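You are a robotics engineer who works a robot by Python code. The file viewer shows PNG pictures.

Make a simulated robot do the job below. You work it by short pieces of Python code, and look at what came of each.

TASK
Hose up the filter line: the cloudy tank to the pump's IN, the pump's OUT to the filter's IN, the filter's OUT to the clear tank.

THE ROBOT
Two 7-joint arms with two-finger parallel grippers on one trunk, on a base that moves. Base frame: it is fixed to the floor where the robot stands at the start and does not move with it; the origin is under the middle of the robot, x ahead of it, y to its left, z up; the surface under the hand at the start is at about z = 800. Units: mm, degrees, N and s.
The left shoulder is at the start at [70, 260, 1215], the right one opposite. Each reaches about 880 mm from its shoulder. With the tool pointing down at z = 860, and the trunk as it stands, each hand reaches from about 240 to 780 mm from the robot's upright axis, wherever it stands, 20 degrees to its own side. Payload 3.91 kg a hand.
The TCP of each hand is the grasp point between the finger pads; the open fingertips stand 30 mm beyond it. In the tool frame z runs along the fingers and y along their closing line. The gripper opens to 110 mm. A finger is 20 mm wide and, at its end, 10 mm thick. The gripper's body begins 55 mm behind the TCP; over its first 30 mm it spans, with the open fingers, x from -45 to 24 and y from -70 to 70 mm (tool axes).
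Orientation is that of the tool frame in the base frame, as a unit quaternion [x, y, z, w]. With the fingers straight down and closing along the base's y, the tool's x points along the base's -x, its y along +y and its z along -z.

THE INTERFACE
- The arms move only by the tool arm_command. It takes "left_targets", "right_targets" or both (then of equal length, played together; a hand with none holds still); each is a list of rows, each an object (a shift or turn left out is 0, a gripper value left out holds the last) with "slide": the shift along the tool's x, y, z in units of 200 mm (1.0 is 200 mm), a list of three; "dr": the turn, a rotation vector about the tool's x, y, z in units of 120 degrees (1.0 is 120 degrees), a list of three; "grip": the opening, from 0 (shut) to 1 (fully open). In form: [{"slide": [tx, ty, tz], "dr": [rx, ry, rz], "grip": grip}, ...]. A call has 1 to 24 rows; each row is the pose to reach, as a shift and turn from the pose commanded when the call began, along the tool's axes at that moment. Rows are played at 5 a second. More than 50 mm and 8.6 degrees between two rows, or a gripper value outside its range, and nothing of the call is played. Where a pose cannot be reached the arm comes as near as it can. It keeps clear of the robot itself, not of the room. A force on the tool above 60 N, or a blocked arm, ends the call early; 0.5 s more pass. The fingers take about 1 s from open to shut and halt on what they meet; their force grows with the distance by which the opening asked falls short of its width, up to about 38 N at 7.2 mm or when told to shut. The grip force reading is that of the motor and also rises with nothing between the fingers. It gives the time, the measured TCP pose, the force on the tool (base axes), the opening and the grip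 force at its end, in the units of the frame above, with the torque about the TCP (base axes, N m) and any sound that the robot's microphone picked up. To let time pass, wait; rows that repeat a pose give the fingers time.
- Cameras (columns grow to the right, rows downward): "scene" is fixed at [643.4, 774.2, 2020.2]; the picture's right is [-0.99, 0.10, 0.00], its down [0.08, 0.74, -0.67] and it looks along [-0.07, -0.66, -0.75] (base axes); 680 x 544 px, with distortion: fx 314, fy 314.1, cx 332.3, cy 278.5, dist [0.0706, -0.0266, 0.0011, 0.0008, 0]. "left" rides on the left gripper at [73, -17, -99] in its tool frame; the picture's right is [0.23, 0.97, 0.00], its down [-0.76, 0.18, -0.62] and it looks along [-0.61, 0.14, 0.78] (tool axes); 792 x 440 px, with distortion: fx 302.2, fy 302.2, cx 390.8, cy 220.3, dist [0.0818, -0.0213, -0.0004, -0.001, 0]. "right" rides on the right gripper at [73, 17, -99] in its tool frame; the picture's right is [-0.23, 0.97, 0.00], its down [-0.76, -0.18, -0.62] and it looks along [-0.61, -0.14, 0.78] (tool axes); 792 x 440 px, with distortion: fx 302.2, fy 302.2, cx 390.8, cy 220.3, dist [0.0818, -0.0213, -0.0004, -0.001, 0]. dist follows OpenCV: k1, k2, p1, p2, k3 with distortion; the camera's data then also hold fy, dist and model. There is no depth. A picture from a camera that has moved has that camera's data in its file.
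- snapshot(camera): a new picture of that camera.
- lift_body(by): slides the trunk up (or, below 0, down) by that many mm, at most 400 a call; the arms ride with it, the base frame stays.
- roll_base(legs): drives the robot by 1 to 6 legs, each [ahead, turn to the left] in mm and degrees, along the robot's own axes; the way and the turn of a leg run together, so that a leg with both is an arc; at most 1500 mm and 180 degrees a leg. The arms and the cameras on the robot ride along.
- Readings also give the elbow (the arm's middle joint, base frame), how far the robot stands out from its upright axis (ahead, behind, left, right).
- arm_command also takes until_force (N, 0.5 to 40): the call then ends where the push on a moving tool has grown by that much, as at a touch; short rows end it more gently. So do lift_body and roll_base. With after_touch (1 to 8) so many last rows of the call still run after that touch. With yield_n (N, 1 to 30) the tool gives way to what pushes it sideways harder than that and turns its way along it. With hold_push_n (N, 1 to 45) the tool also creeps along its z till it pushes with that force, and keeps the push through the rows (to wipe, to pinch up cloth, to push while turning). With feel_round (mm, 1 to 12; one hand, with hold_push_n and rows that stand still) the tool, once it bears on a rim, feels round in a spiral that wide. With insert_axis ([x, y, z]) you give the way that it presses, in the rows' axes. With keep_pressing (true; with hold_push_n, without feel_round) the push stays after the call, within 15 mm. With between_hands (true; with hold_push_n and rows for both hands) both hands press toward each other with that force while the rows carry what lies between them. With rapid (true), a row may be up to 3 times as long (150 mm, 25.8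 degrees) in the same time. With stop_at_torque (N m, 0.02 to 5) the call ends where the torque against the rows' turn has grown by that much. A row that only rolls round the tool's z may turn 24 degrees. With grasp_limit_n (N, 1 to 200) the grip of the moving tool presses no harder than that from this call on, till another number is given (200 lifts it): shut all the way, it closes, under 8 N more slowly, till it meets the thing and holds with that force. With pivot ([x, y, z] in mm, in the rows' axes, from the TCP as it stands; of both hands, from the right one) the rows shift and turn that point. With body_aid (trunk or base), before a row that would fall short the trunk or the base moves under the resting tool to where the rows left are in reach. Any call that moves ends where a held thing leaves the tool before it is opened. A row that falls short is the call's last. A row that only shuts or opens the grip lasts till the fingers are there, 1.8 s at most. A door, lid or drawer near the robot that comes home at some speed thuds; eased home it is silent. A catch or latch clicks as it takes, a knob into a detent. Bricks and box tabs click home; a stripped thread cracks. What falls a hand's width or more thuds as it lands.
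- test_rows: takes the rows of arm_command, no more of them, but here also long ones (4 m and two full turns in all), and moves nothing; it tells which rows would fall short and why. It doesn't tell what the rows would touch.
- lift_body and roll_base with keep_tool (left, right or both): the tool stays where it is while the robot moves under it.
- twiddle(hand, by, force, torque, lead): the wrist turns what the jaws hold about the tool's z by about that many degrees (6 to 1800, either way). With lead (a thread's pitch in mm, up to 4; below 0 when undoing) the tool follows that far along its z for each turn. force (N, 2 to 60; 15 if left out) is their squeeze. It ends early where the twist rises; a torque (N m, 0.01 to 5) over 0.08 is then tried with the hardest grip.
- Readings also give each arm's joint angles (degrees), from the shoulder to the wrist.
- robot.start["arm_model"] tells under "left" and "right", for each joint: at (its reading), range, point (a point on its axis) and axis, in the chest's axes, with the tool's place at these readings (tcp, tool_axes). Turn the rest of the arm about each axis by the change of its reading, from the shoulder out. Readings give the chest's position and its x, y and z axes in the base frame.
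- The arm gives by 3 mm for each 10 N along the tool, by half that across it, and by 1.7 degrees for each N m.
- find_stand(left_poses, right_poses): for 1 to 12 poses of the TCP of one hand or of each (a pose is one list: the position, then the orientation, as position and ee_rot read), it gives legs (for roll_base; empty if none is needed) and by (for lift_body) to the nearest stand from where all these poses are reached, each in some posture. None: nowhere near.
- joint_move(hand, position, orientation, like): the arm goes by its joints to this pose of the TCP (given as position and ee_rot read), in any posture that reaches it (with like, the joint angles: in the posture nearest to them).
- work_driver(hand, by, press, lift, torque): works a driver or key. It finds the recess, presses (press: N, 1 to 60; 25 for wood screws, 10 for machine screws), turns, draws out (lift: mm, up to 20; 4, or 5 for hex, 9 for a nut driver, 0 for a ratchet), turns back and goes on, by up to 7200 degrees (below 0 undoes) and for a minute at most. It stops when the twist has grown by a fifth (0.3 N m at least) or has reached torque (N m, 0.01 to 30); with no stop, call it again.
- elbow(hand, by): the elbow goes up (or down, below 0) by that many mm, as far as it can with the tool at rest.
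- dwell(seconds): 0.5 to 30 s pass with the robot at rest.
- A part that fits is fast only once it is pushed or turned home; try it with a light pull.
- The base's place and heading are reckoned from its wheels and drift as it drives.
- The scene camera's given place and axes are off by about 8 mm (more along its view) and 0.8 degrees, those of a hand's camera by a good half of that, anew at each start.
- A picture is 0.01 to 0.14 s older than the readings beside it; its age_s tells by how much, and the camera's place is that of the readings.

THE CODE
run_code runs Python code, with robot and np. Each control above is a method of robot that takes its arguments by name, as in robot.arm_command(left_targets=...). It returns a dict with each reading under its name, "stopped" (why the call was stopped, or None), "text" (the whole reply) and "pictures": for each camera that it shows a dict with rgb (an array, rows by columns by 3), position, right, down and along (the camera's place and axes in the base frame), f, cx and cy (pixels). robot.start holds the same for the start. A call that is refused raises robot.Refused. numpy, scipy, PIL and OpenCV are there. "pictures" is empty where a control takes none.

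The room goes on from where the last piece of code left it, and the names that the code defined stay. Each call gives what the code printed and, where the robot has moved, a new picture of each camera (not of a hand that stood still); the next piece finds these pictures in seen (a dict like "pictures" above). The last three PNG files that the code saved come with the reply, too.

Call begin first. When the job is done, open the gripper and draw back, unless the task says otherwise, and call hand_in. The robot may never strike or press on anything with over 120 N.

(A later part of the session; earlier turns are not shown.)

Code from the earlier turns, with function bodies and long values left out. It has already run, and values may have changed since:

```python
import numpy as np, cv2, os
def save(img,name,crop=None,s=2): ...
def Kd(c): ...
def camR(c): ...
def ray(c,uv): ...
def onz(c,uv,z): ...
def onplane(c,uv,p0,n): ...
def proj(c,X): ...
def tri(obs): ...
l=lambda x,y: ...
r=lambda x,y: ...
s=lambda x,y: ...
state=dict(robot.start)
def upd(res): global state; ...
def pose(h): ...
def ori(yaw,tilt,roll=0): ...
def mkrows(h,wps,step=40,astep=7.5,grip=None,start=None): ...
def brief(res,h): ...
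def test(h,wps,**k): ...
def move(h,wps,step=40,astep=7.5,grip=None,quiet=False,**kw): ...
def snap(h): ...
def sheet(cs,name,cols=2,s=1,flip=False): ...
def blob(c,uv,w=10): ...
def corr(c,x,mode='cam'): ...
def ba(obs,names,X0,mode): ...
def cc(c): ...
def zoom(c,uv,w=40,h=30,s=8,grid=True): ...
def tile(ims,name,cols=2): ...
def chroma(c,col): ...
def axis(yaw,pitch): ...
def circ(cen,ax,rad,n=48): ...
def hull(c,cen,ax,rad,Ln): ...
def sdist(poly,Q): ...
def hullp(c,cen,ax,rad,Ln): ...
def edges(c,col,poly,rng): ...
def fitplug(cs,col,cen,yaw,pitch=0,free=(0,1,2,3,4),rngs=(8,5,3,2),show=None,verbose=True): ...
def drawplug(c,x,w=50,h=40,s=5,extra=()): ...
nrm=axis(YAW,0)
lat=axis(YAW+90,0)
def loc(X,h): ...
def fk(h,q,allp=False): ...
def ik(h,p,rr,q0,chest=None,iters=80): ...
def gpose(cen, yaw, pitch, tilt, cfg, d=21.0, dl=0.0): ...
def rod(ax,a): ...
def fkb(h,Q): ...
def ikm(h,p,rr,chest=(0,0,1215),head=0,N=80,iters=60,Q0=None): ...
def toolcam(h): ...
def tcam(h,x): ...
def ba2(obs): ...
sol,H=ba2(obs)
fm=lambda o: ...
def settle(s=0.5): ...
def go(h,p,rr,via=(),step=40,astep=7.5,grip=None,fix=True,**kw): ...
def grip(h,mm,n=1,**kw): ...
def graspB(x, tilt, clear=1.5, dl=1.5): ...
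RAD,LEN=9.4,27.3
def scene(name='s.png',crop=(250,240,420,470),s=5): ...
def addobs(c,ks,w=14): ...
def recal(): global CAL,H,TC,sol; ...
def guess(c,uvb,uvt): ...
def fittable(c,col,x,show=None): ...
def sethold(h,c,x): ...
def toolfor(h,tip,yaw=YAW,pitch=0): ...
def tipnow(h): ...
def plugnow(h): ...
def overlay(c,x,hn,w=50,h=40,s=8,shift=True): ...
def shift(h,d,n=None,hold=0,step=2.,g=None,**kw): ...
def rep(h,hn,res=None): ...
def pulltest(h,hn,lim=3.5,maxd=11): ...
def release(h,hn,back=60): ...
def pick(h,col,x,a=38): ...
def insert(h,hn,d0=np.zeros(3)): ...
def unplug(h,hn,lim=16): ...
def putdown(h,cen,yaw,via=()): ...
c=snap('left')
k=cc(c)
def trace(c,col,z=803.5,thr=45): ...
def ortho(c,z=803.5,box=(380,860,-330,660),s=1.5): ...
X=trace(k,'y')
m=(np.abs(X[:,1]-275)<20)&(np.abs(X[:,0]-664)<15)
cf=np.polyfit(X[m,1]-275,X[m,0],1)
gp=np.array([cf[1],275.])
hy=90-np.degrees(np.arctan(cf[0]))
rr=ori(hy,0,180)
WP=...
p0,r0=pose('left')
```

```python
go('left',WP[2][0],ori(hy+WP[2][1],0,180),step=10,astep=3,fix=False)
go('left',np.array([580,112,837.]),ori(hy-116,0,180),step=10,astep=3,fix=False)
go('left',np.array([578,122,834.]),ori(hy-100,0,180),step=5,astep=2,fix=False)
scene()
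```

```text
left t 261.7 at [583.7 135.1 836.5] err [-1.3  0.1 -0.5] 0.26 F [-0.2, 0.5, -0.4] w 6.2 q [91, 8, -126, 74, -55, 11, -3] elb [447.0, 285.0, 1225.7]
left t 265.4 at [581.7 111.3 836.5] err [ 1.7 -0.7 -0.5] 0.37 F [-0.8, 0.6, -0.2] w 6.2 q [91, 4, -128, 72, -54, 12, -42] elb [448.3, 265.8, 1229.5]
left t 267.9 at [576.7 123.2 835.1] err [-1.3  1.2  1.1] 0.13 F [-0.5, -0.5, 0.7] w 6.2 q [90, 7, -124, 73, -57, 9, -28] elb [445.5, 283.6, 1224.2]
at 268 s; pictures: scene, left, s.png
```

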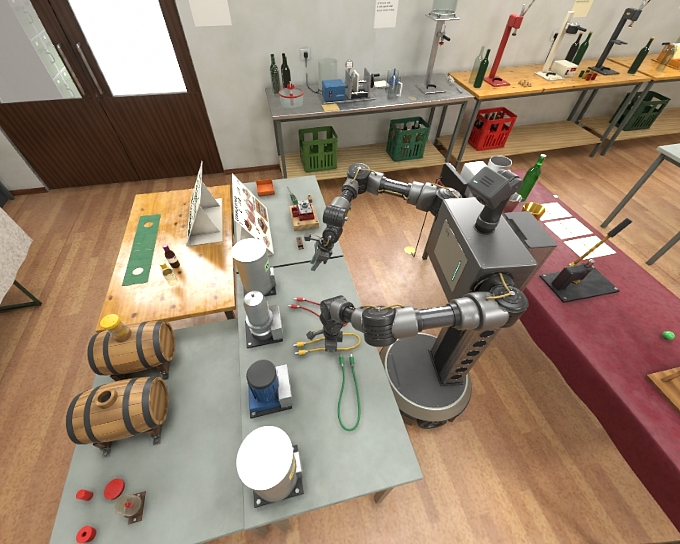

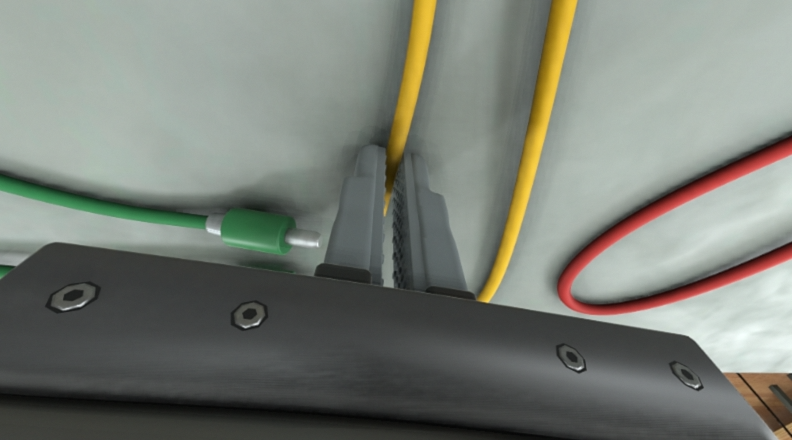

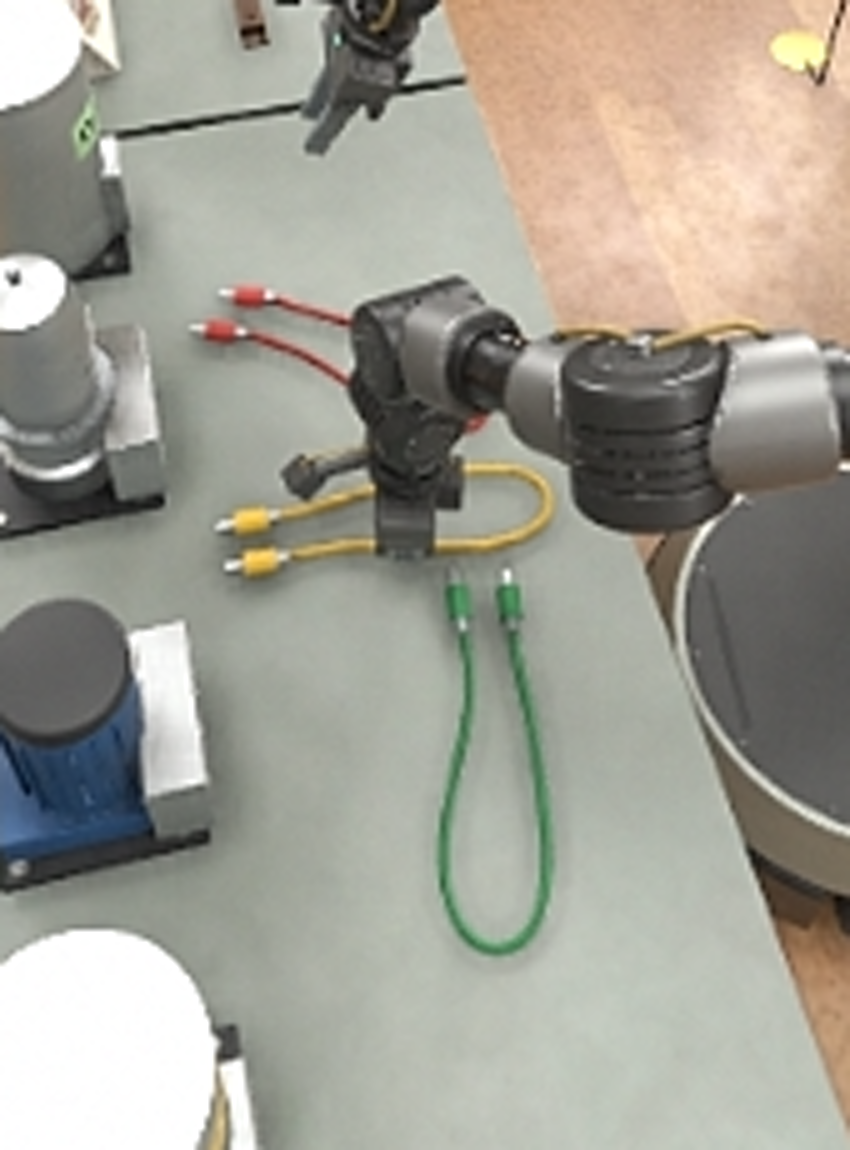

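```python
grip('left',18,grasp_limit_n=200); settle()
p0,r0=pose('left')
go('left',p0+[0,0,65],r0,step=15,fix=False)
go('left',np.array([495,310,900.]),ori(-90,0,180),grip=24/110,step=25)
c=snap('left'); k=cc(c)
X=trace(k,'g',thr=25); m=(np.abs(X[:,1]-310)<20)&(np.abs(X[:,0]-493)<15); cf=np.polyfit(X[m,1]-310,X[m,0],1); print(cf,m.sum())
gp=np.array([cf[1],310.]); hy=-90-np.degrees(np.arctan(cf[0])); print(gp,hy)
tile([ortho(k)],'a.png',1); scene()
```

```text
left t 268.5 pos [576.1, 122.8, 837.1] F [-0.1, -1.0, -0.6] T [-0.02, 0.01, 0.0] w 18.2 gf 0.3 stop None
    ["left joints allow a turn about the tool's z of: [150.0, -210.0]"]
left t 271.0 at [577.4 122.9 901.1] err [ 1.2  0.2 -1. ] 0.0 F [0.2, -0.1, 0.6] w 18.2 q [96, 9, -121, 79, -62, 11, -26] elb [446.6, 293.7, 1267.2]
left t 274.4 at [494.9 309.8 899.5] err [-0.1 -0.2 -0.5] 0.26 F [0.5, 0.2, -0.4] w 24.1 q [99, 39, -124, 105, -61, 0, -116] elb [379.6, 479.4, 1282.0]
[ -0.  493.5] 811
[493.5 310. ] -89.11877596404615
at 274 s; pictures: scene, left, a.png, s.png
```

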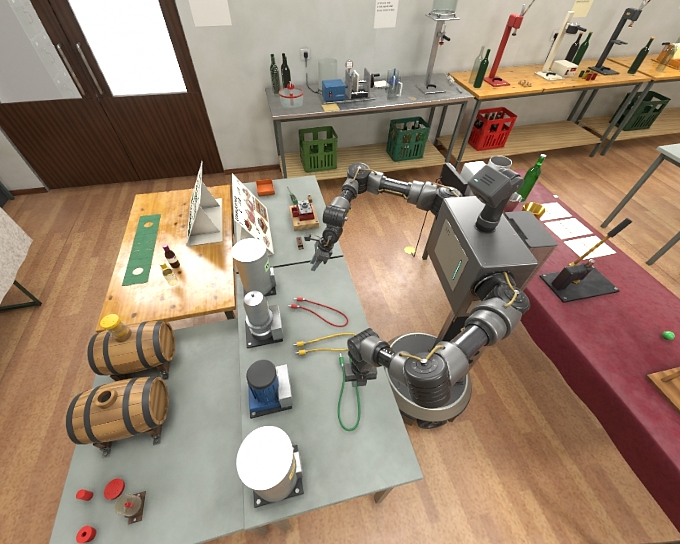

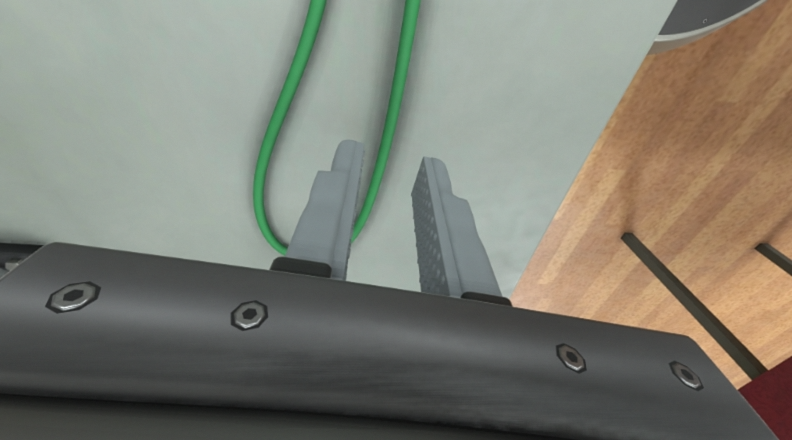

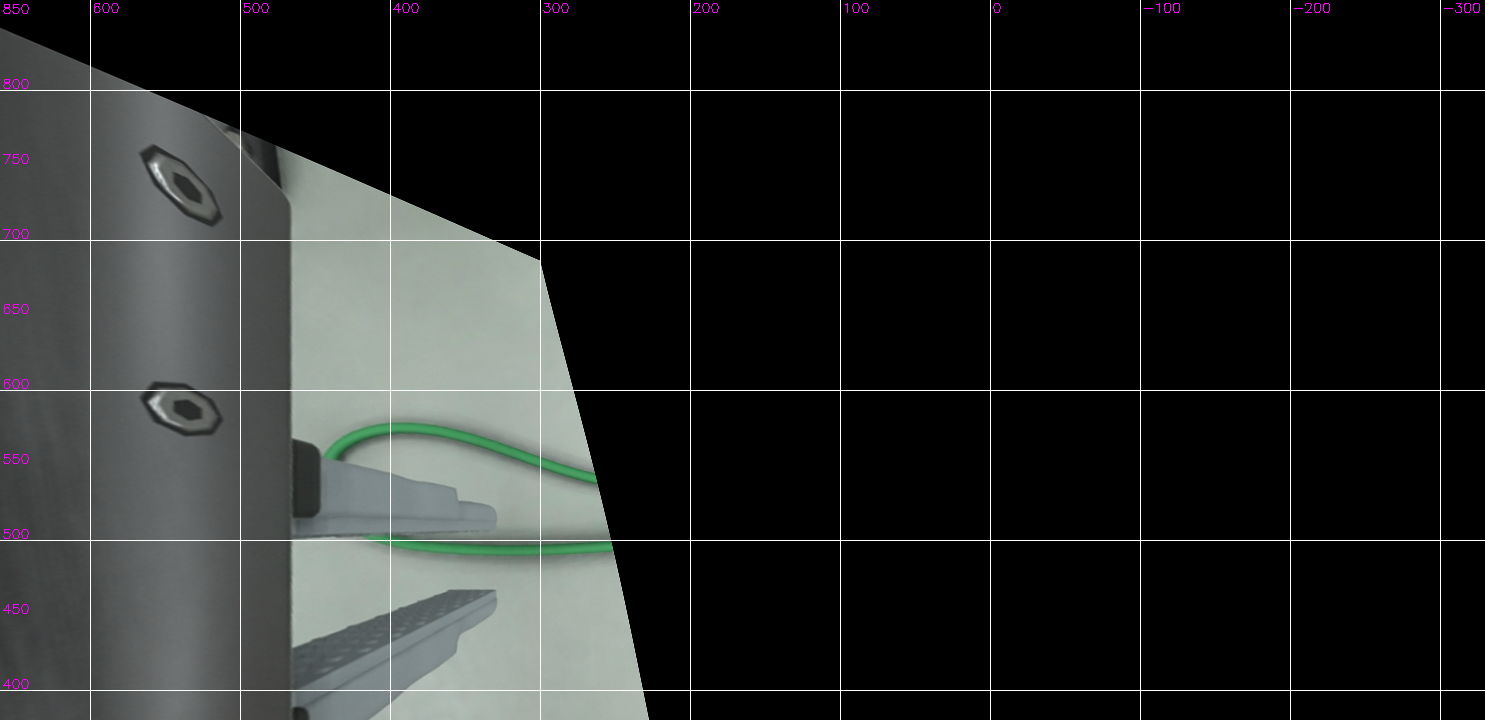

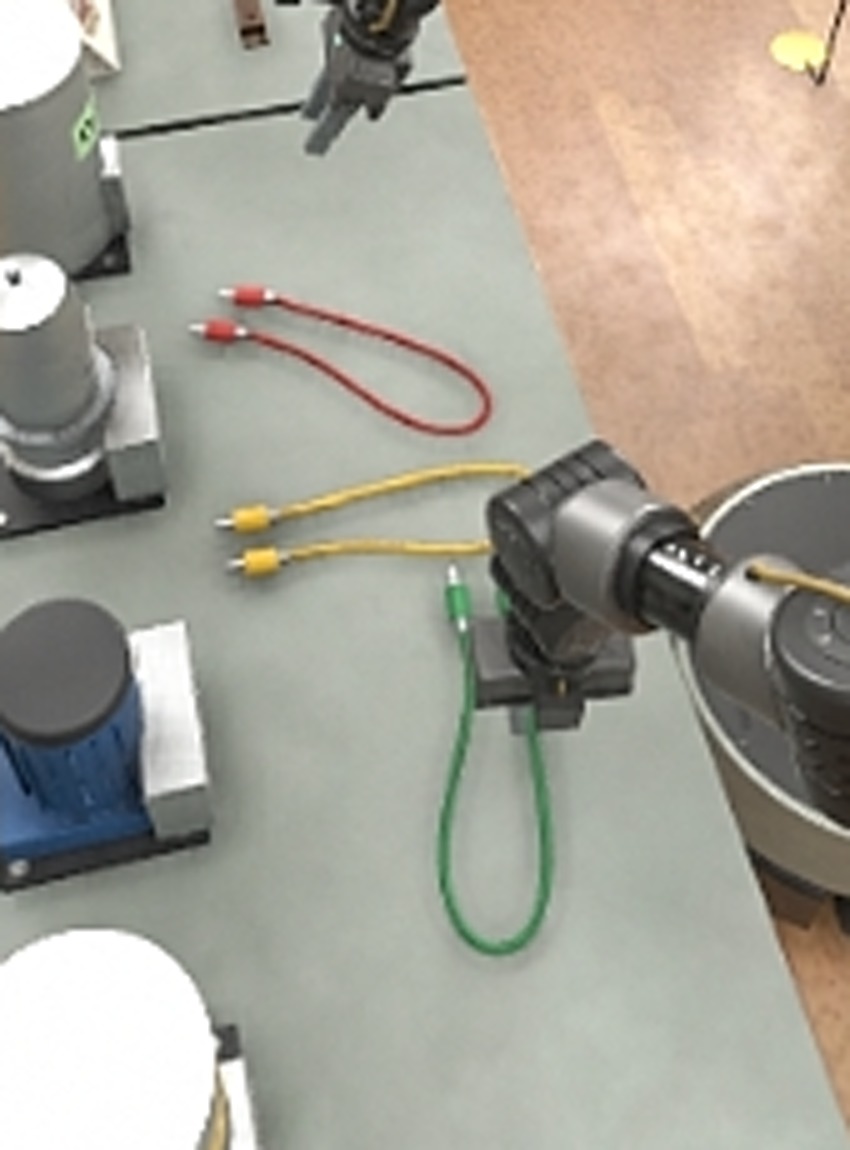

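```python
rr=ori(hy,0,180)
go('left',np.r_[gp,840],rr,step=12,fix=True)
res=move('left',[(np.r_[gp,827],rr)],step=1,until_force=3,quiet=True); settle(); print(pose('left')[0],res['stopped'])
shift('left',[0,0,1.5],n=1,hold=1)
grip('left',0,grasp_limit_n=20); settle(); brief(state,'left')
assert 4<state['left_grip_width']<8
p0,r0=pose('left')
go('left',np.array([500,385,837.]),ori(hy+18,0,180),via=[(np.r_[p0[:2],838],r0)],step=10,astep=3,fix=False)
go('left',np.array([520,410,837.]),ori(hy+55,0,180),step=10,astep=3,fix=False)
go('left',np.array([535,425,837.]),ori(hy+110,0,180),step=10,astep=3,fix=False)
go('left',np.array([535,414,835.]),ori(hy+93,0,180),step=5,astep=2,fix=False)
scene()
```

```text
left t 276.6 at [493.6 310.6 838.7] err [ 0.1  0.6 -1.3] 0.57 F [-0.4, -0.1, -0.3] w 24.1 q [92, 38, -124, 100, -58, -4, -119] elb [382.2, 470.0, 1233.1]
[493.7 309.2 829.9] stopped in row 12 (left hand): the force on the tool changed by as much as was asked; the commanded pose now lies on the row's line, as far along as the tool got
left t 282.1 pos [493.4, 309.7, 830.7] F [0.2, -0.4, 0.3] T [0.02, -0.02, 0.02] w 6.3 gf 18.6 stop None
    ["left joints allow a turn about the tool's z of: [60.0, -300.0]"]
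left t 282.6 pos [493.4, 309.7, 830.7] F [0.6, -0.3, 0.4] T [0.0, -0.01, -0.01] w 6.3 gf 18.4 stop None
left t 285.4 at [501.3 383.9 838.2] err [ 1.3 -1.1  1.2] 0.14 F [-0.4, 0.1, 0.3] w 6.3 q [91, 46, -123, 95, -58, -2, -113] elb [351.9, 516.2, 1230.5]
left t 289.0 at [519.1 411.6 835.4] err [-0.9  1.6 -1.6] 0.27 F [0.7, -0.5, -0.8] w 6.3 q [88, 47, -117, 88, -61, 0, -84] elb [345.8, 519.0, 1215.3]
left t 293.8 at [535.2 425.8 837.9] err [0.2 0.8 0.9] 0.19 F [0.1, 0.2, 0.1] w 6.3 q [85, 48, -111, 82, -65, 0, -34] elb [342.3, 521.5, 1205.2]
left t 296.6 at [535.1 413.9 835.4] err [ 0.1 -0.1  0.4] 0.26 F [-0.3, 0.2, -0.6] w 6.3 q [85, 46, -113, 83, -64, 0, -49] elb [351.3, 515.2, 1205.8]
at 297 s; pictures: scene, left, s.png
```

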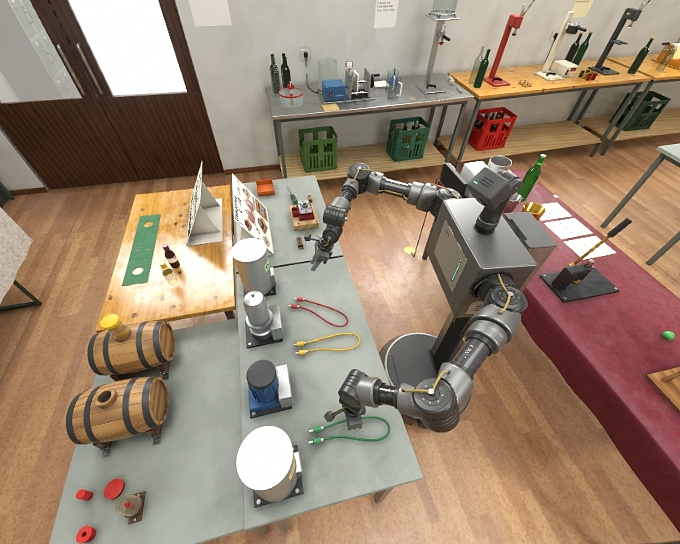

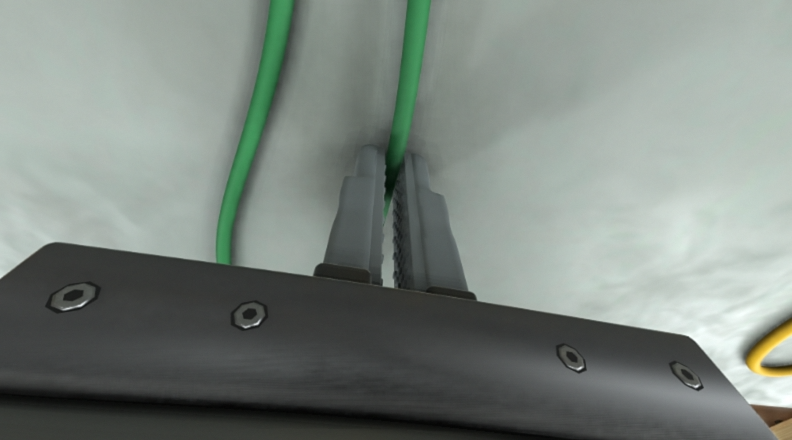

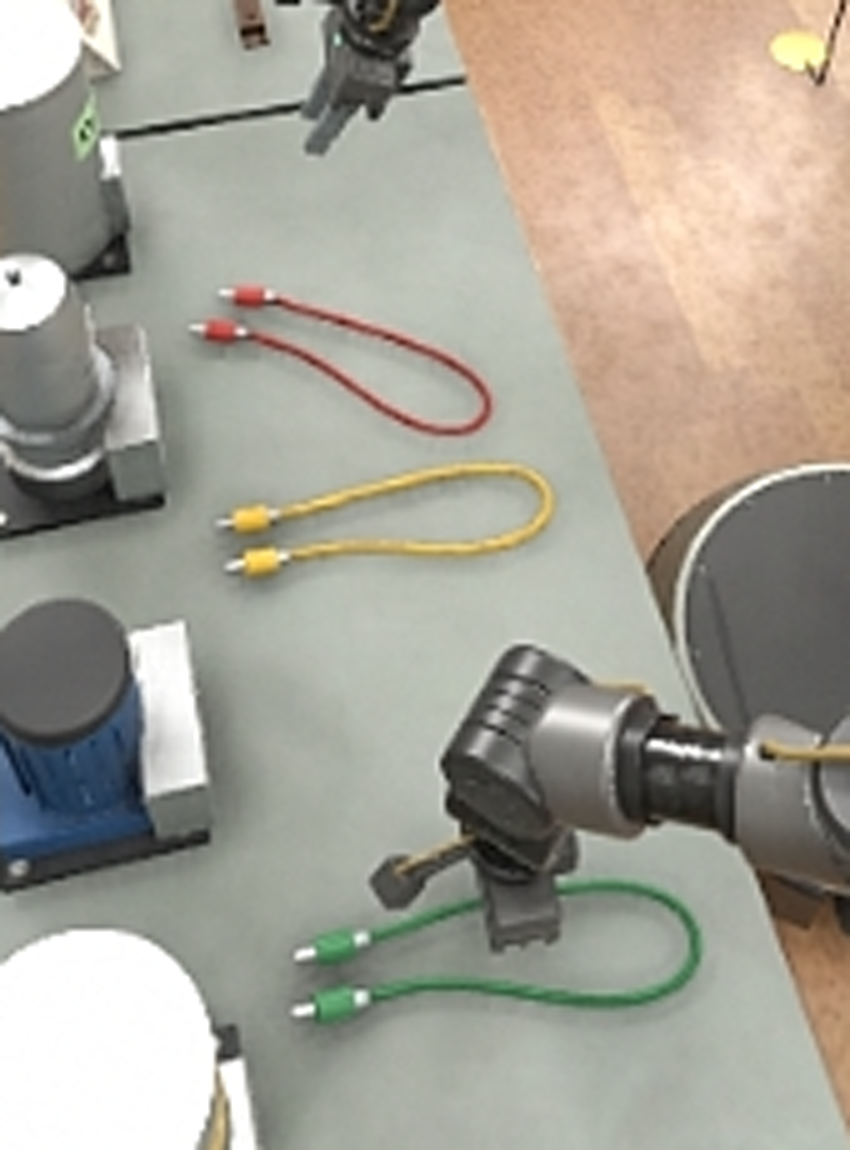

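```python
grip('left',18,grasp_limit_n=200); settle()
p0,r0=pose('left')
go('left',p0+[0,0,60],r0,step=15,fix=False)
go('left',np.array([625,465,885.]),ori(7,40,180),grip=34/110,step=20)
c=snap('left'); tile([zoom(c,(400,150),200,130,3)[0]],'a.png',1)
```

```text
left t 297.1 pos [534.6, 414.0, 834.6] F [-0.9, -0.1, -0.4] T [0.0, -0.03, 0.01] w 18.3 gf 0.0 stop None
    ["left joints allow a turn about the tool's z of: [130.0, -230.0]"]
left t 299.3 at [534.6 413.4 895.7] err [ 0.  -0.5  1.2] 0.0 F [-0.5, -0.3, 0.6] w 18.3 q [92, 49, -110, 88, -71, 2, -47] elb [343.5, 524.4, 1236.9]
left t 302.8 at [624.2 464.7 883.5] err [-0.8 -0.3 -1.5] 0.15 F [0.1, -0.1, -0.4] w 34.5 q [83, 59, -111, 92, -29, -28, -60] elb [287.0, 567.1, 1197.4]
at 303 s; pictures: scene, left, a.png
```

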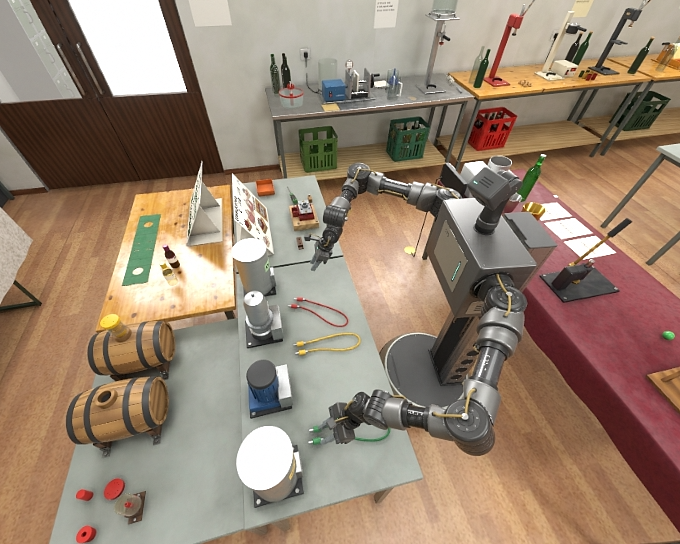

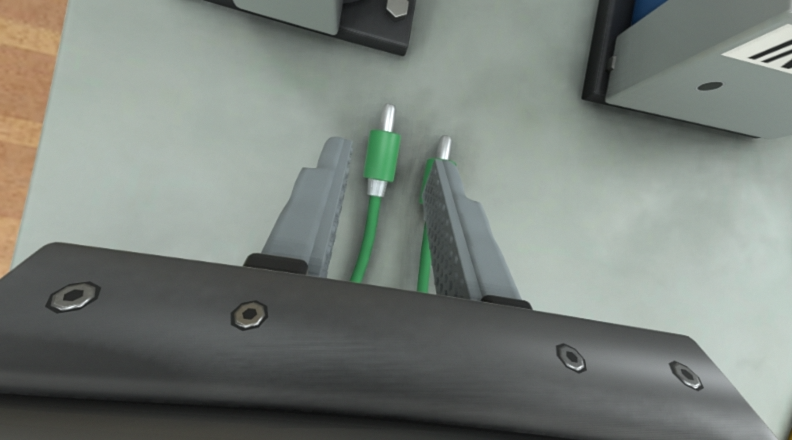

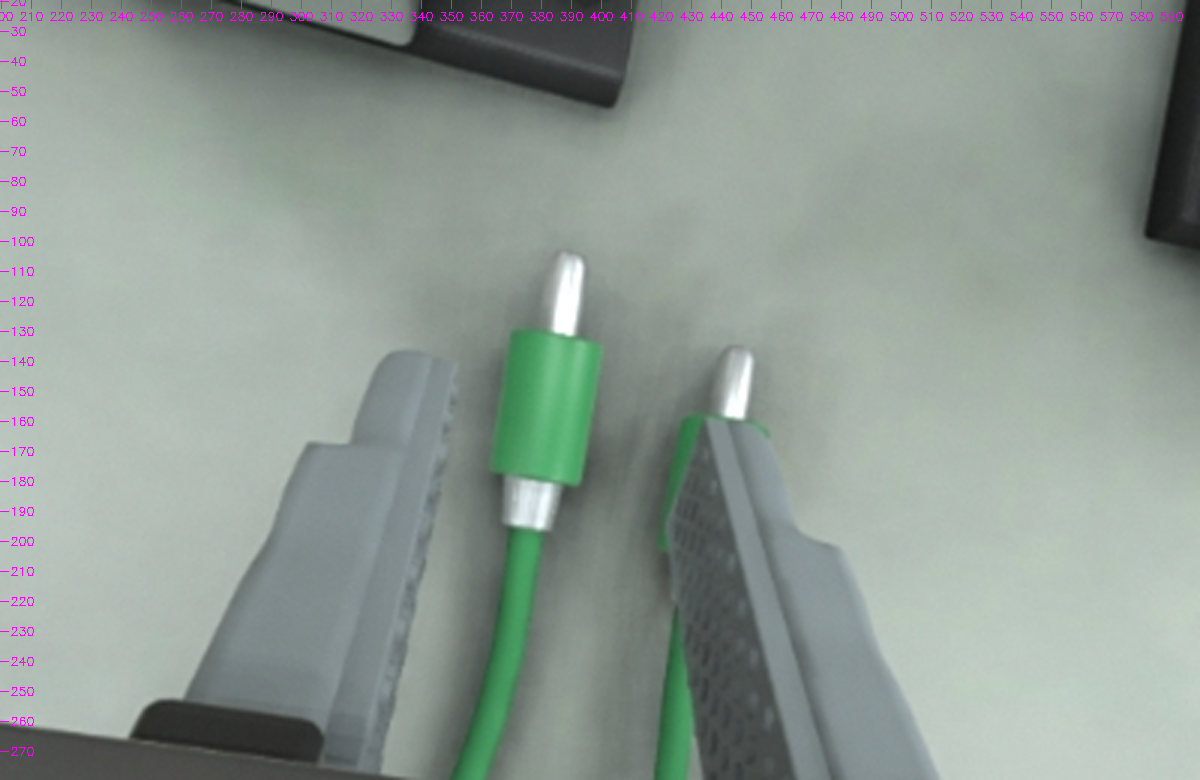

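```python
k=cc(c); a,yw=guess(k,(382,155),(389,105)); G1=fittable(k,'g',np.r_[a,yw,3,RAD,LEN]); print(guess(k,(440,185),(445,136)))
addobs(c,['pin'],20)
grip('left',27)
G1=pick('left','g',G1)
p0,r0=pose('left')
p1,r1=toolfor('left',H['cl']-nrm*40); p2,r2=toolfor('left',H['cl']-nrm*25)
test('left',[(p0+[0,0,35],r0),(p1,r1),(p2,r2),(p2+nrm*48,r2)])
go('left',p2,r2,via=[(p0+[-3,0,35],r0),(p1,r1)],step=12,astep=4)
cA=snap('left')
scene(crop=(250,300,420,510))
for p,o in [((520,130,930),ori(60,35)),((560,100,930),ori(65,35)),((480,160,940),ori(55,35))]:
    print(p,fm(ikm('right',p,o,N=40)))
```

```text
plug [661.0, 470.6, 810.8, 8.6, 6.9, 9.4, 27.3] med 0.08 n [103]
(array([655.8, 430.1, 811. ]), np.float64(12.396941773213362))
73 pin pred [707.2  86.8] found [709.7  85.8] area 142
left t 303.4 pos [624.1, 465.0, 883.1] F [-0.1, 0.8, 0.3] T [0.0, 0.01, -0.02] w 27.7 gf 0.1 stop None
    ["left joints allow a turn about the tool's z of: [120.0, -250.0]"]
pad on axis from -11.5 to 7.0 plug centre in tool [-0.8  0.  25.6]
left t 305.8 at [645.3 466.3 844.9] err [ 1.6 -1.7  1.4] 0.37 F [-0.1, -0.1, -0.4] w 27.7 q [76, 56, -111, 86, -16, -30, -65] elb [294.8, 555.9, 1171.5]
left t 307.9 at [641.4 467.3 828. ] err [-2.3 -0.7 -1.5] 0.12 F [-1.5, 0.6, 1.1] w 27.7 q [74, 55, -112, 84, -14, -30, -65] elb [299.0, 554.2, 1160.2]
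plug [660.5, 470.8, 811.2, 8.3, 8.2, 9.4, 27.3] med 0.05 n [145]
in tool [ 1.9 -0.5 25.6]
left t 308.4 pos [641.6, 467.2, 828.1] F [-0.3, -0.1, 1.2] T [0.0, -0.01, 0.04] w 17.5 gf 38.0 stop None
    ["left joints allow a turn about the tool's z of: [120.0, -360.0]"]
left t 308.9 pos [641.6, 467.2, 828.1] F [0.1, 0.7, 0.7] T [-0.03, -0.02, 0.0] w 17.5 gf 38.0 stop None
held [ 1.9  0.  25.6] tilt 36.684259505705505
every row is in reach
left t 313.4 at [643.  533.6 869.5] err [ 0.1 -0.1  0.2] 0.3 F [0.3, 0.5, -0.5] w 17.5 q [80, 59, -110, 77, -28, -15, -67] elb [287.0, 571.0, 1196.2]
(520, 130, 930) [80, 1, -89, 91, -57, -25, 110]m24
(560, 100, 930) [80, 6, -88, 86, -55, -16, 96]m29
(480, 160, 940) [83, -5, -92, 95, -61, -30, 126]m18 [31, -23, -52, 95, 61, -101, -54]m0
at 313 s; pictures: scene, left, a.png, s.png
```

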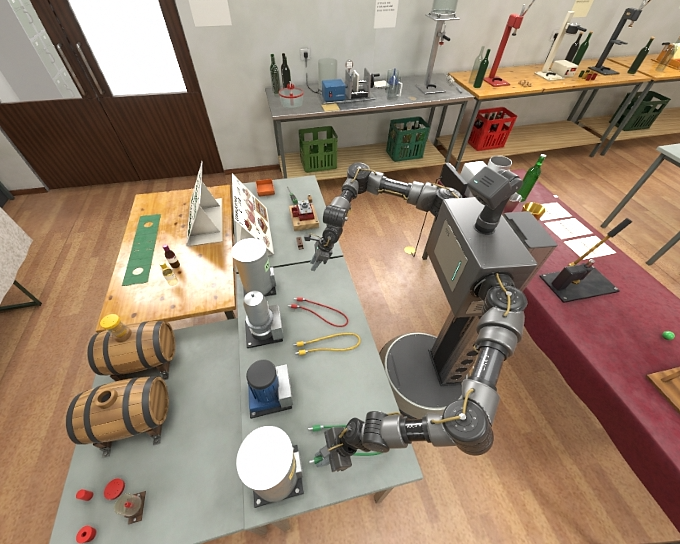

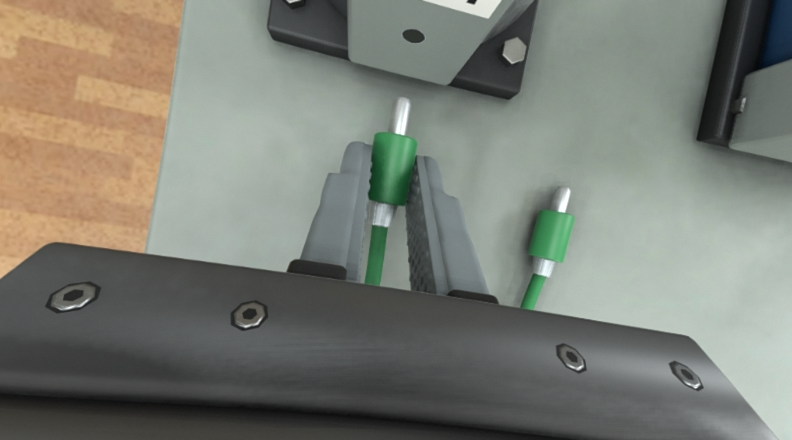

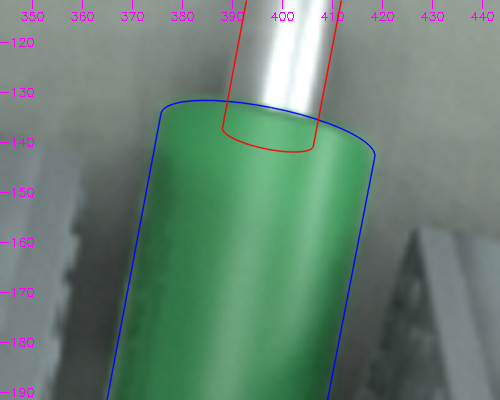

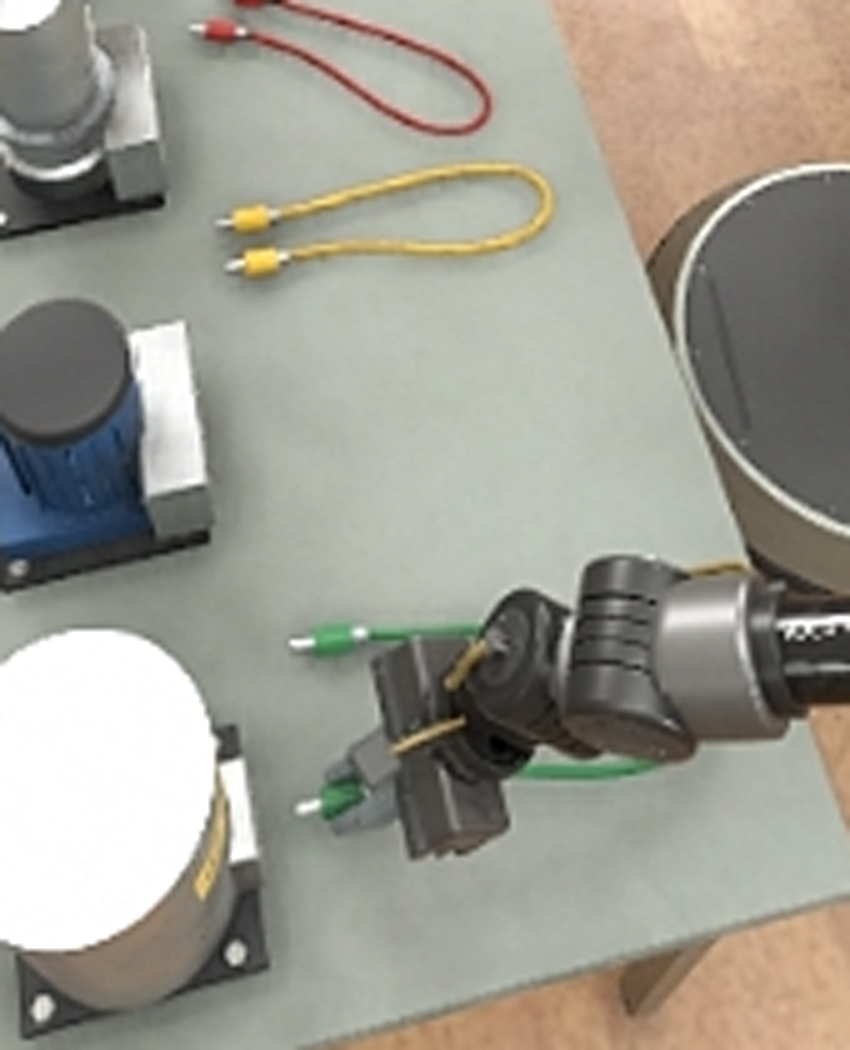

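```python
addobs(cA,['cl'],20); recal()
test('right',[((580,-100,980),ori(125,5)),((565,150,935),ori(70,35))])
go('right',np.array([565,150,935.]),ori(70,35),via=[((580,-100,980),ori(125,5))],fix=False)
go('left',*toolfor('left',H['cl']-nrm*8),step=5)
rep('left','cl')
cA=snap('left'); cB=snap('right'); x=plugnow('left')
tile([overlay(cA,x,'cl',80,80,5),overlay(cB,x,'cl',25,25,16)],'a.png')
```

```text
75 cl pred [415.5  40.2] found [413.1  35.6] area 227
rms 0.3714329163199365 L [0.56, 2.31, 11.57, 0.39, -0.01, 0.09] R [-3.2, -1.36, 2.27, 0.23, -0.26, 0.16] finger [ 9.8 56.  29. ]
[0.3 0.5 0.4 0.1 0.1 0.1 0.3 0.4 0.4 0.1 0.  0. ]
   cl [715.5 544.  848.9] [0.5 0.3 0.7]
   pin [743.1 314.5 850.4] [0.4 0.3 0.5]
   pout [751.9 244.9 850.1] [0.5 0.3 0.5]
   fin [779.8  26.8 851.1] [0.5 0.5 0.6]
   fout [788.5 -42.7 851.4] [0.4 0.3 0.6]
   clr [ 818.3 -270.2  851.4] [0.6 0.4 0.6]
every row is in reach
right t 318.0 at [563.8 149.9 935.3] err [-1.2 -0.1  0.3] 0.18 F [0.2, -0.4, -0.3] w 32.6 q [78, -2, -88, 73, -52, -12, 87] elb [438.4, -217.7, 1162.5]
left t 320.7 at [661.2 535.4 867.5] err [-0.3 -1.7 -0.8] 0.31 F [-0.1, -0.1, 0.4] w 17.5 q [82, 56, -112, 72, -28, -12, -66] elb [301.0, 558.9, 1196.1]
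t 320.7 tip rel [-8.5 -1.4 -0.7] F(n,l,z) [-0.1 -0.1  0.4] T [0.01, 0.03, 0.0] w 17.5 []
left hole pred [406.   80.1] found [407.5  82.4] area 155
right hole pred [426.7 237.8] found [426.9 238.6] area 11
at 321 s; pictures: scene, right, left, a.png
```

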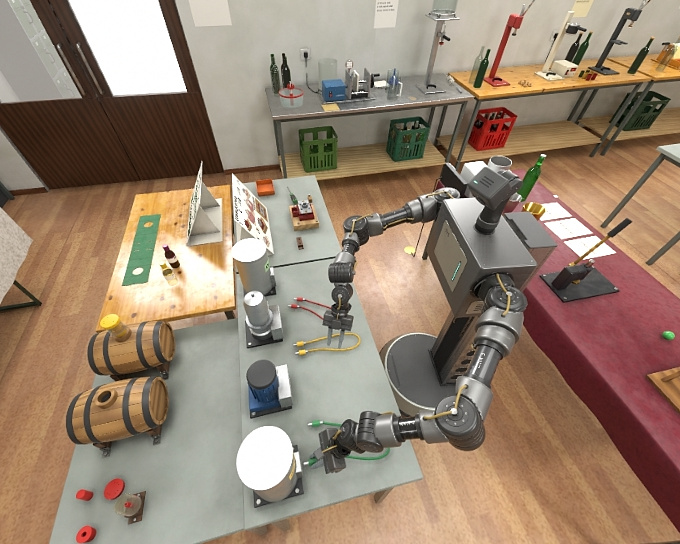

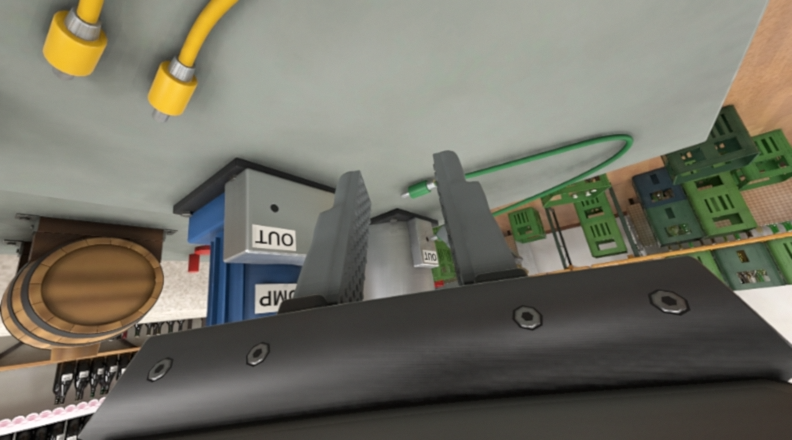

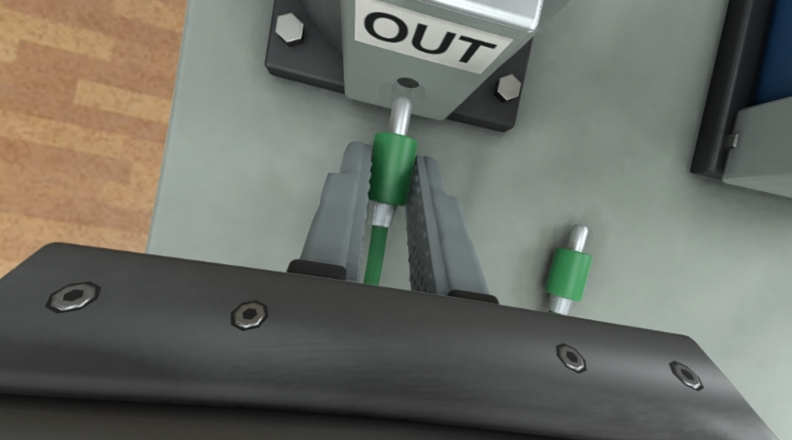

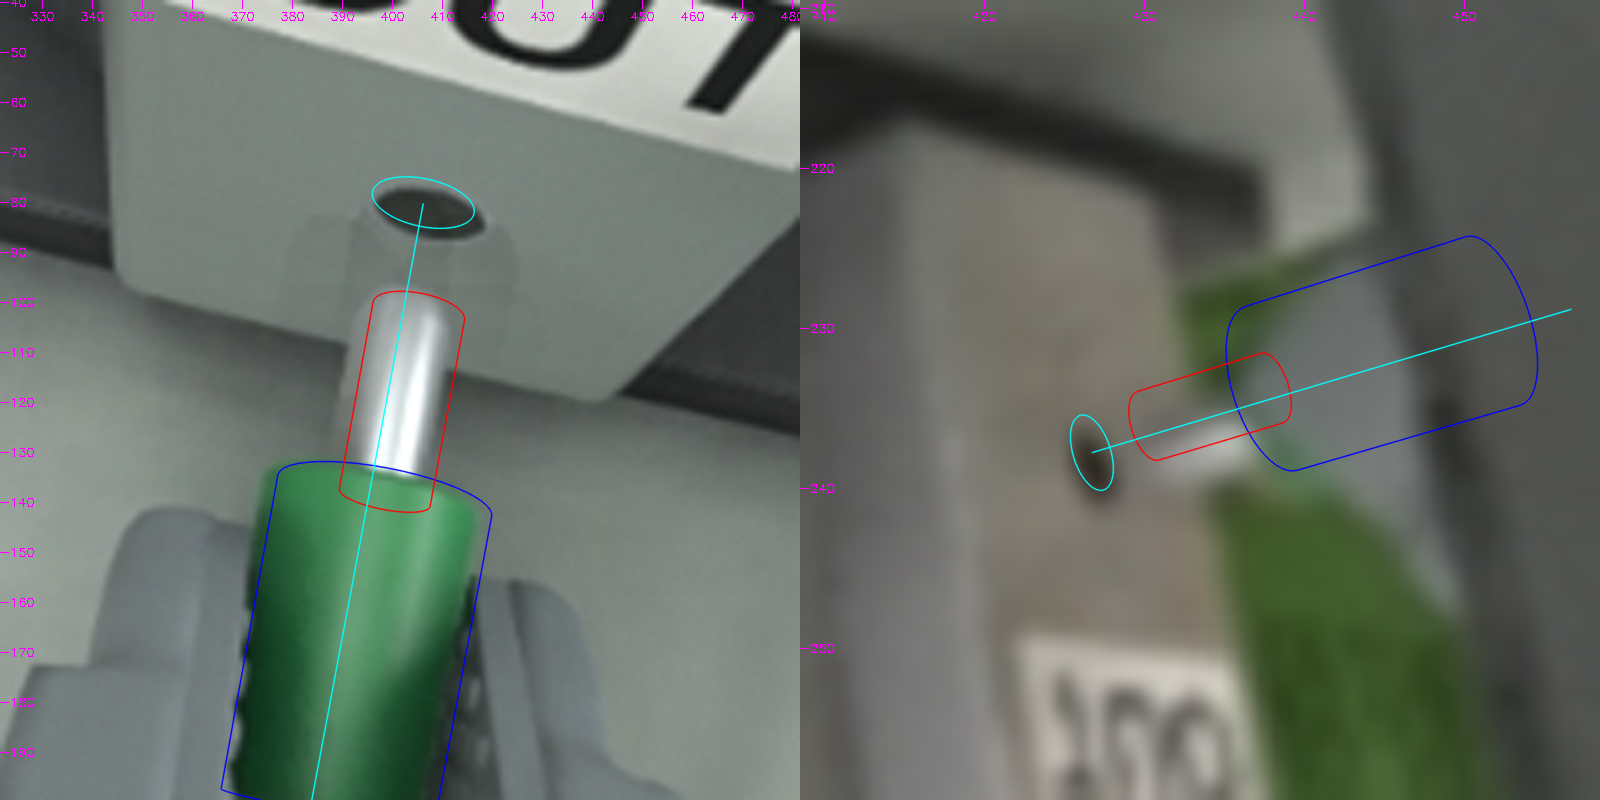

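```python
shift('left',-lat*0.5+nrm*3,n=2,hold=1); settle(); rep('left','cl')
ok=insert('left','cl'); print(ok)
cA=snap('left'); cB=snap('right'); x=plugnow('left')
tile([overlay(cA,x,'cl',80,80,5),overlay(cB,x,'cl',25,25,16)],'a.png')
```

```text
t 321.9 tip rel [-6.8 -1.4  0.4] F(n,l,z) [ 0.1 -0.4 -0.9] T [-0.02, 0.0, 0.0] w 17.5 []
t 325.9 tip rel [ 7.5 -1.2 -0.7] F(n,l,z) [-1.4 -0.5 -0.2] T [0.02, 0.01, 0.03] w 17.5 ["stopped in row 17 (left hand): the force on the tool changed by as much as was asked; the commanded pose now lies on the row's line, as far along as the tool got"]
t 326.4 tip rel [ 7.6 -1.2 -0.7] F(n,l,z) [-1.4  0.1  0. ] T [-0.03, 0.04, 0.02] w 17.5 []
t 330.6 tip rel [15.3 -1.  -0.4] F(n,l,z) [-17.1  -1.2  -0.6] T [-0.09, 0.41, -0.13] w 17.5 ['heard: snap']
t 331.1 tip rel [15.3 -1.  -0.4] F(n,l,z) [-17.9  -2.5  -0.2] T [-0.09, 0.37, -0.09] w 17.5 []
True
left hole pred [394.4 135.4] found [392.  137.2] area 231
right hole pred [425.6 237.2] found [424.5 238. ] area 32
at 331 s; pictures: scene, left, a.png
```

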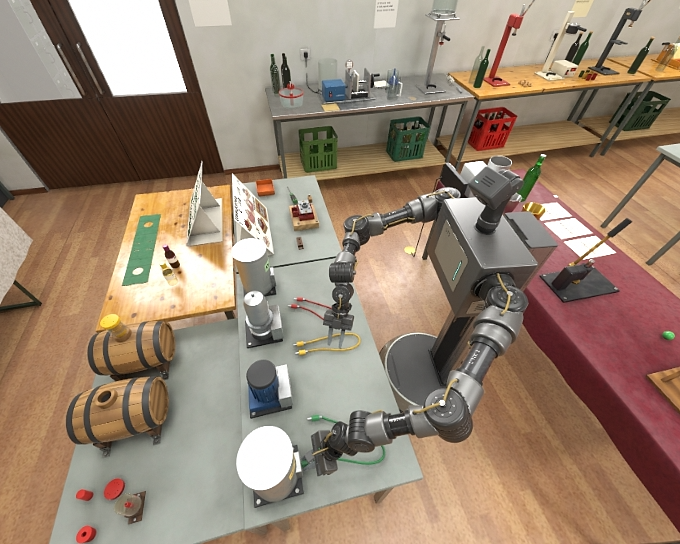

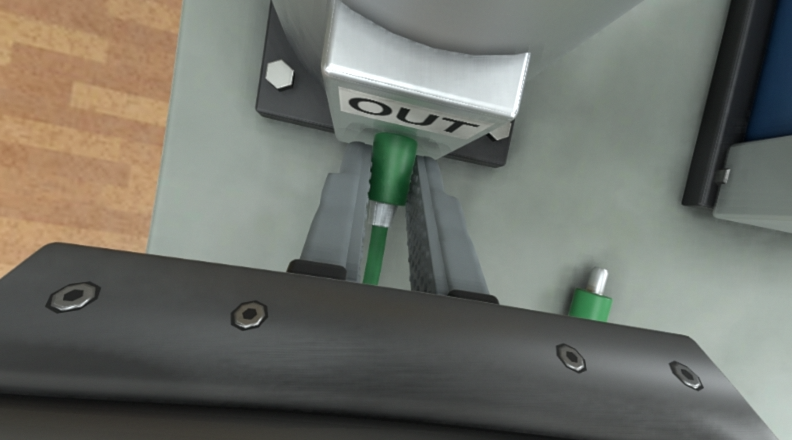

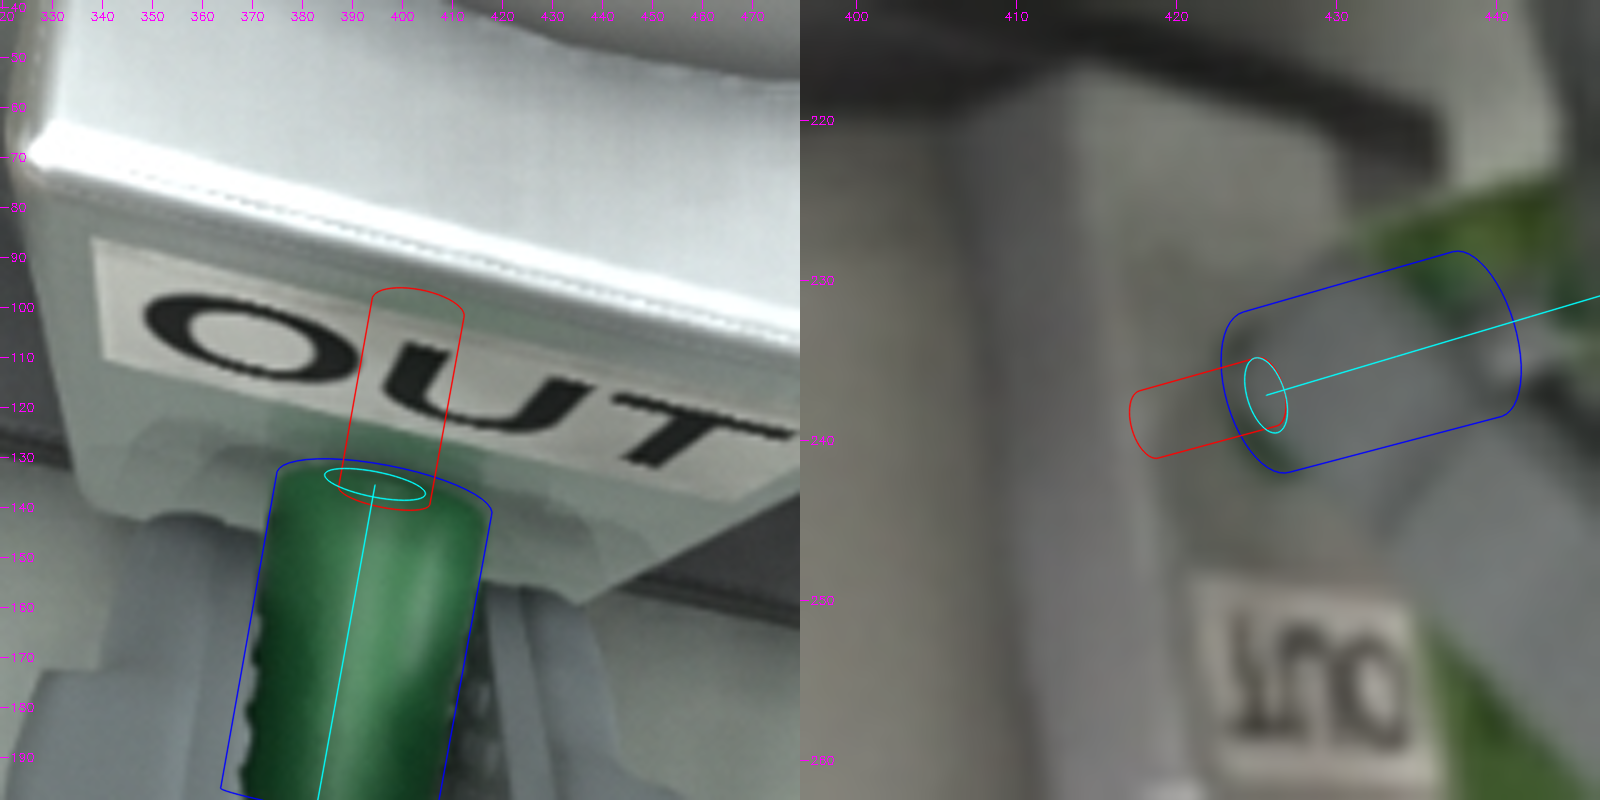

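```python
d0=loc(tipnow('left'),'cl')[0]
a,yw=guess(cc(cA),(589,315),(600,270)); print(a,yw)
d=pulltest('left','cl',lim=3)
assert loc(tipnow('left'),'cl')[0]>d0-1.2
release('left','cl',back=70)
cS=snap('left')
p,rr=graspB(np.r_[a,yw,2],39)
go('left',p+[0,0,45],rr,via=[(np.array([640,470,925.]),None)],grip=34/110,step=25)
c=snap('left'); G2=fittable(cc(c),'g',fitplug([cc(c)],'g',a,yw,2,free=(0,1,3),rngs=(14,10,6,3)),'a.png'); save(cS,'b.png',(200,0,700,300),2)
```

```text
[661.  394.6 811. ] 8.46776398992425
t 332.0 tip rel [15.3 -0.9 -0.3] F(n,l,z) [-13.6  -1.6  -0.8] T [-0.09, 0.42, -0.06] w 17.5 []
t 332.9 tip rel [15.3 -0.9 -0.3] F(n,l,z) [-7.3 -0.2 -0.6] T [-0.01, 0.34, -0.01] w 17.5 []
t 333.8 tip rel [15.3 -0.9 -0.3] F(n,l,z) [-4.   0.6 -1.1] T [0.0, 0.26, -0.03] w 17.5 []
t 334.7 tip rel [15.2 -0.9 -0.3] F(n,l,z) [ 0.7  2.6 -1.8] T [0.03, 0.16, 0.0] w 17.5 []
t 335.6 tip rel [15.2 -1.  -0.3] F(n,l,z) [ 0.6  1.9 -1.7] T [0.01, 0.15, 0.05] w 17.5 []
t 336.5 tip rel [14.  -1.3  0.1] F(n,l,z) [ 2.7  1.4 -0.8] T [-0.02, 0.13, 0.05] w 17.5 []
t 337.4 tip rel [14.  -1.3  0.2] F(n,l,z) [ 3.7  1.1 -1.5] T [0.04, 0.08, 0.02] w 17.5 []
Traceback (most recent call last):
  File "code58", line 5, in <module>
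    assert loc(tipnow('left'),'cl')[0]>d0-1.2
           ^^^^^^^^^^^^^^^^^^^^^^^^^^^^^^^^^^
AssertionError
at 337 s; pictures: scene
```

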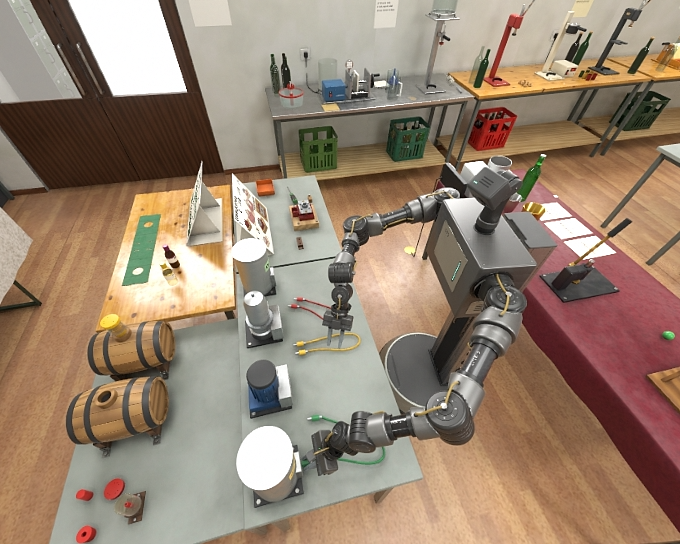

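```python
c_pull=snap('left')
res=shift('left',nrm*7,step=0.75,until_force=18); rep('left','cl',res); settle(); rep('left','cl')
c_push=snap('left')
tile([zoom(k_,(400,130),70,50,4)[0] for k_ in (cA,c_pull,c_push)],'a.png',3)
def relshift(a,b,box):
    x0,y0,x1,y1=box; g=lambda c:c['rgb'][y0:y1,x0:x1].astype(np.float32).mean(2)
    return np.round(cv2.phaseCorrelate(g(a),g(b),cv2.createHanningWindow((x1-x0,y1-y0),cv2.CV_32F))[0],2).tolist()
for k_ in (c_pull,c_push): print('label',relshift(cA,k_,(335,70,490,135)),'plug',relshift(cA,k_,(360,170,420,240)))
```

```text
t 339.6 tip rel [14.  -1.3  0.1] F(n,l,z) [-9.1 -1.5 -0.5] T [-0.03, 0.23, -0.04] w 17.5 []
t 340.1 tip rel [14.  -1.3  0.1] F(n,l,z) [-10.   -0.8  -0.6] T [-0.05, 0.21, -0.04] w 17.5 []
label [0.19, -2.83] plug [0.04, 0.06]
label [0.11, -1.58] plug [0.03, 0.01]
at 340 s; pictures: scene, a.png
```

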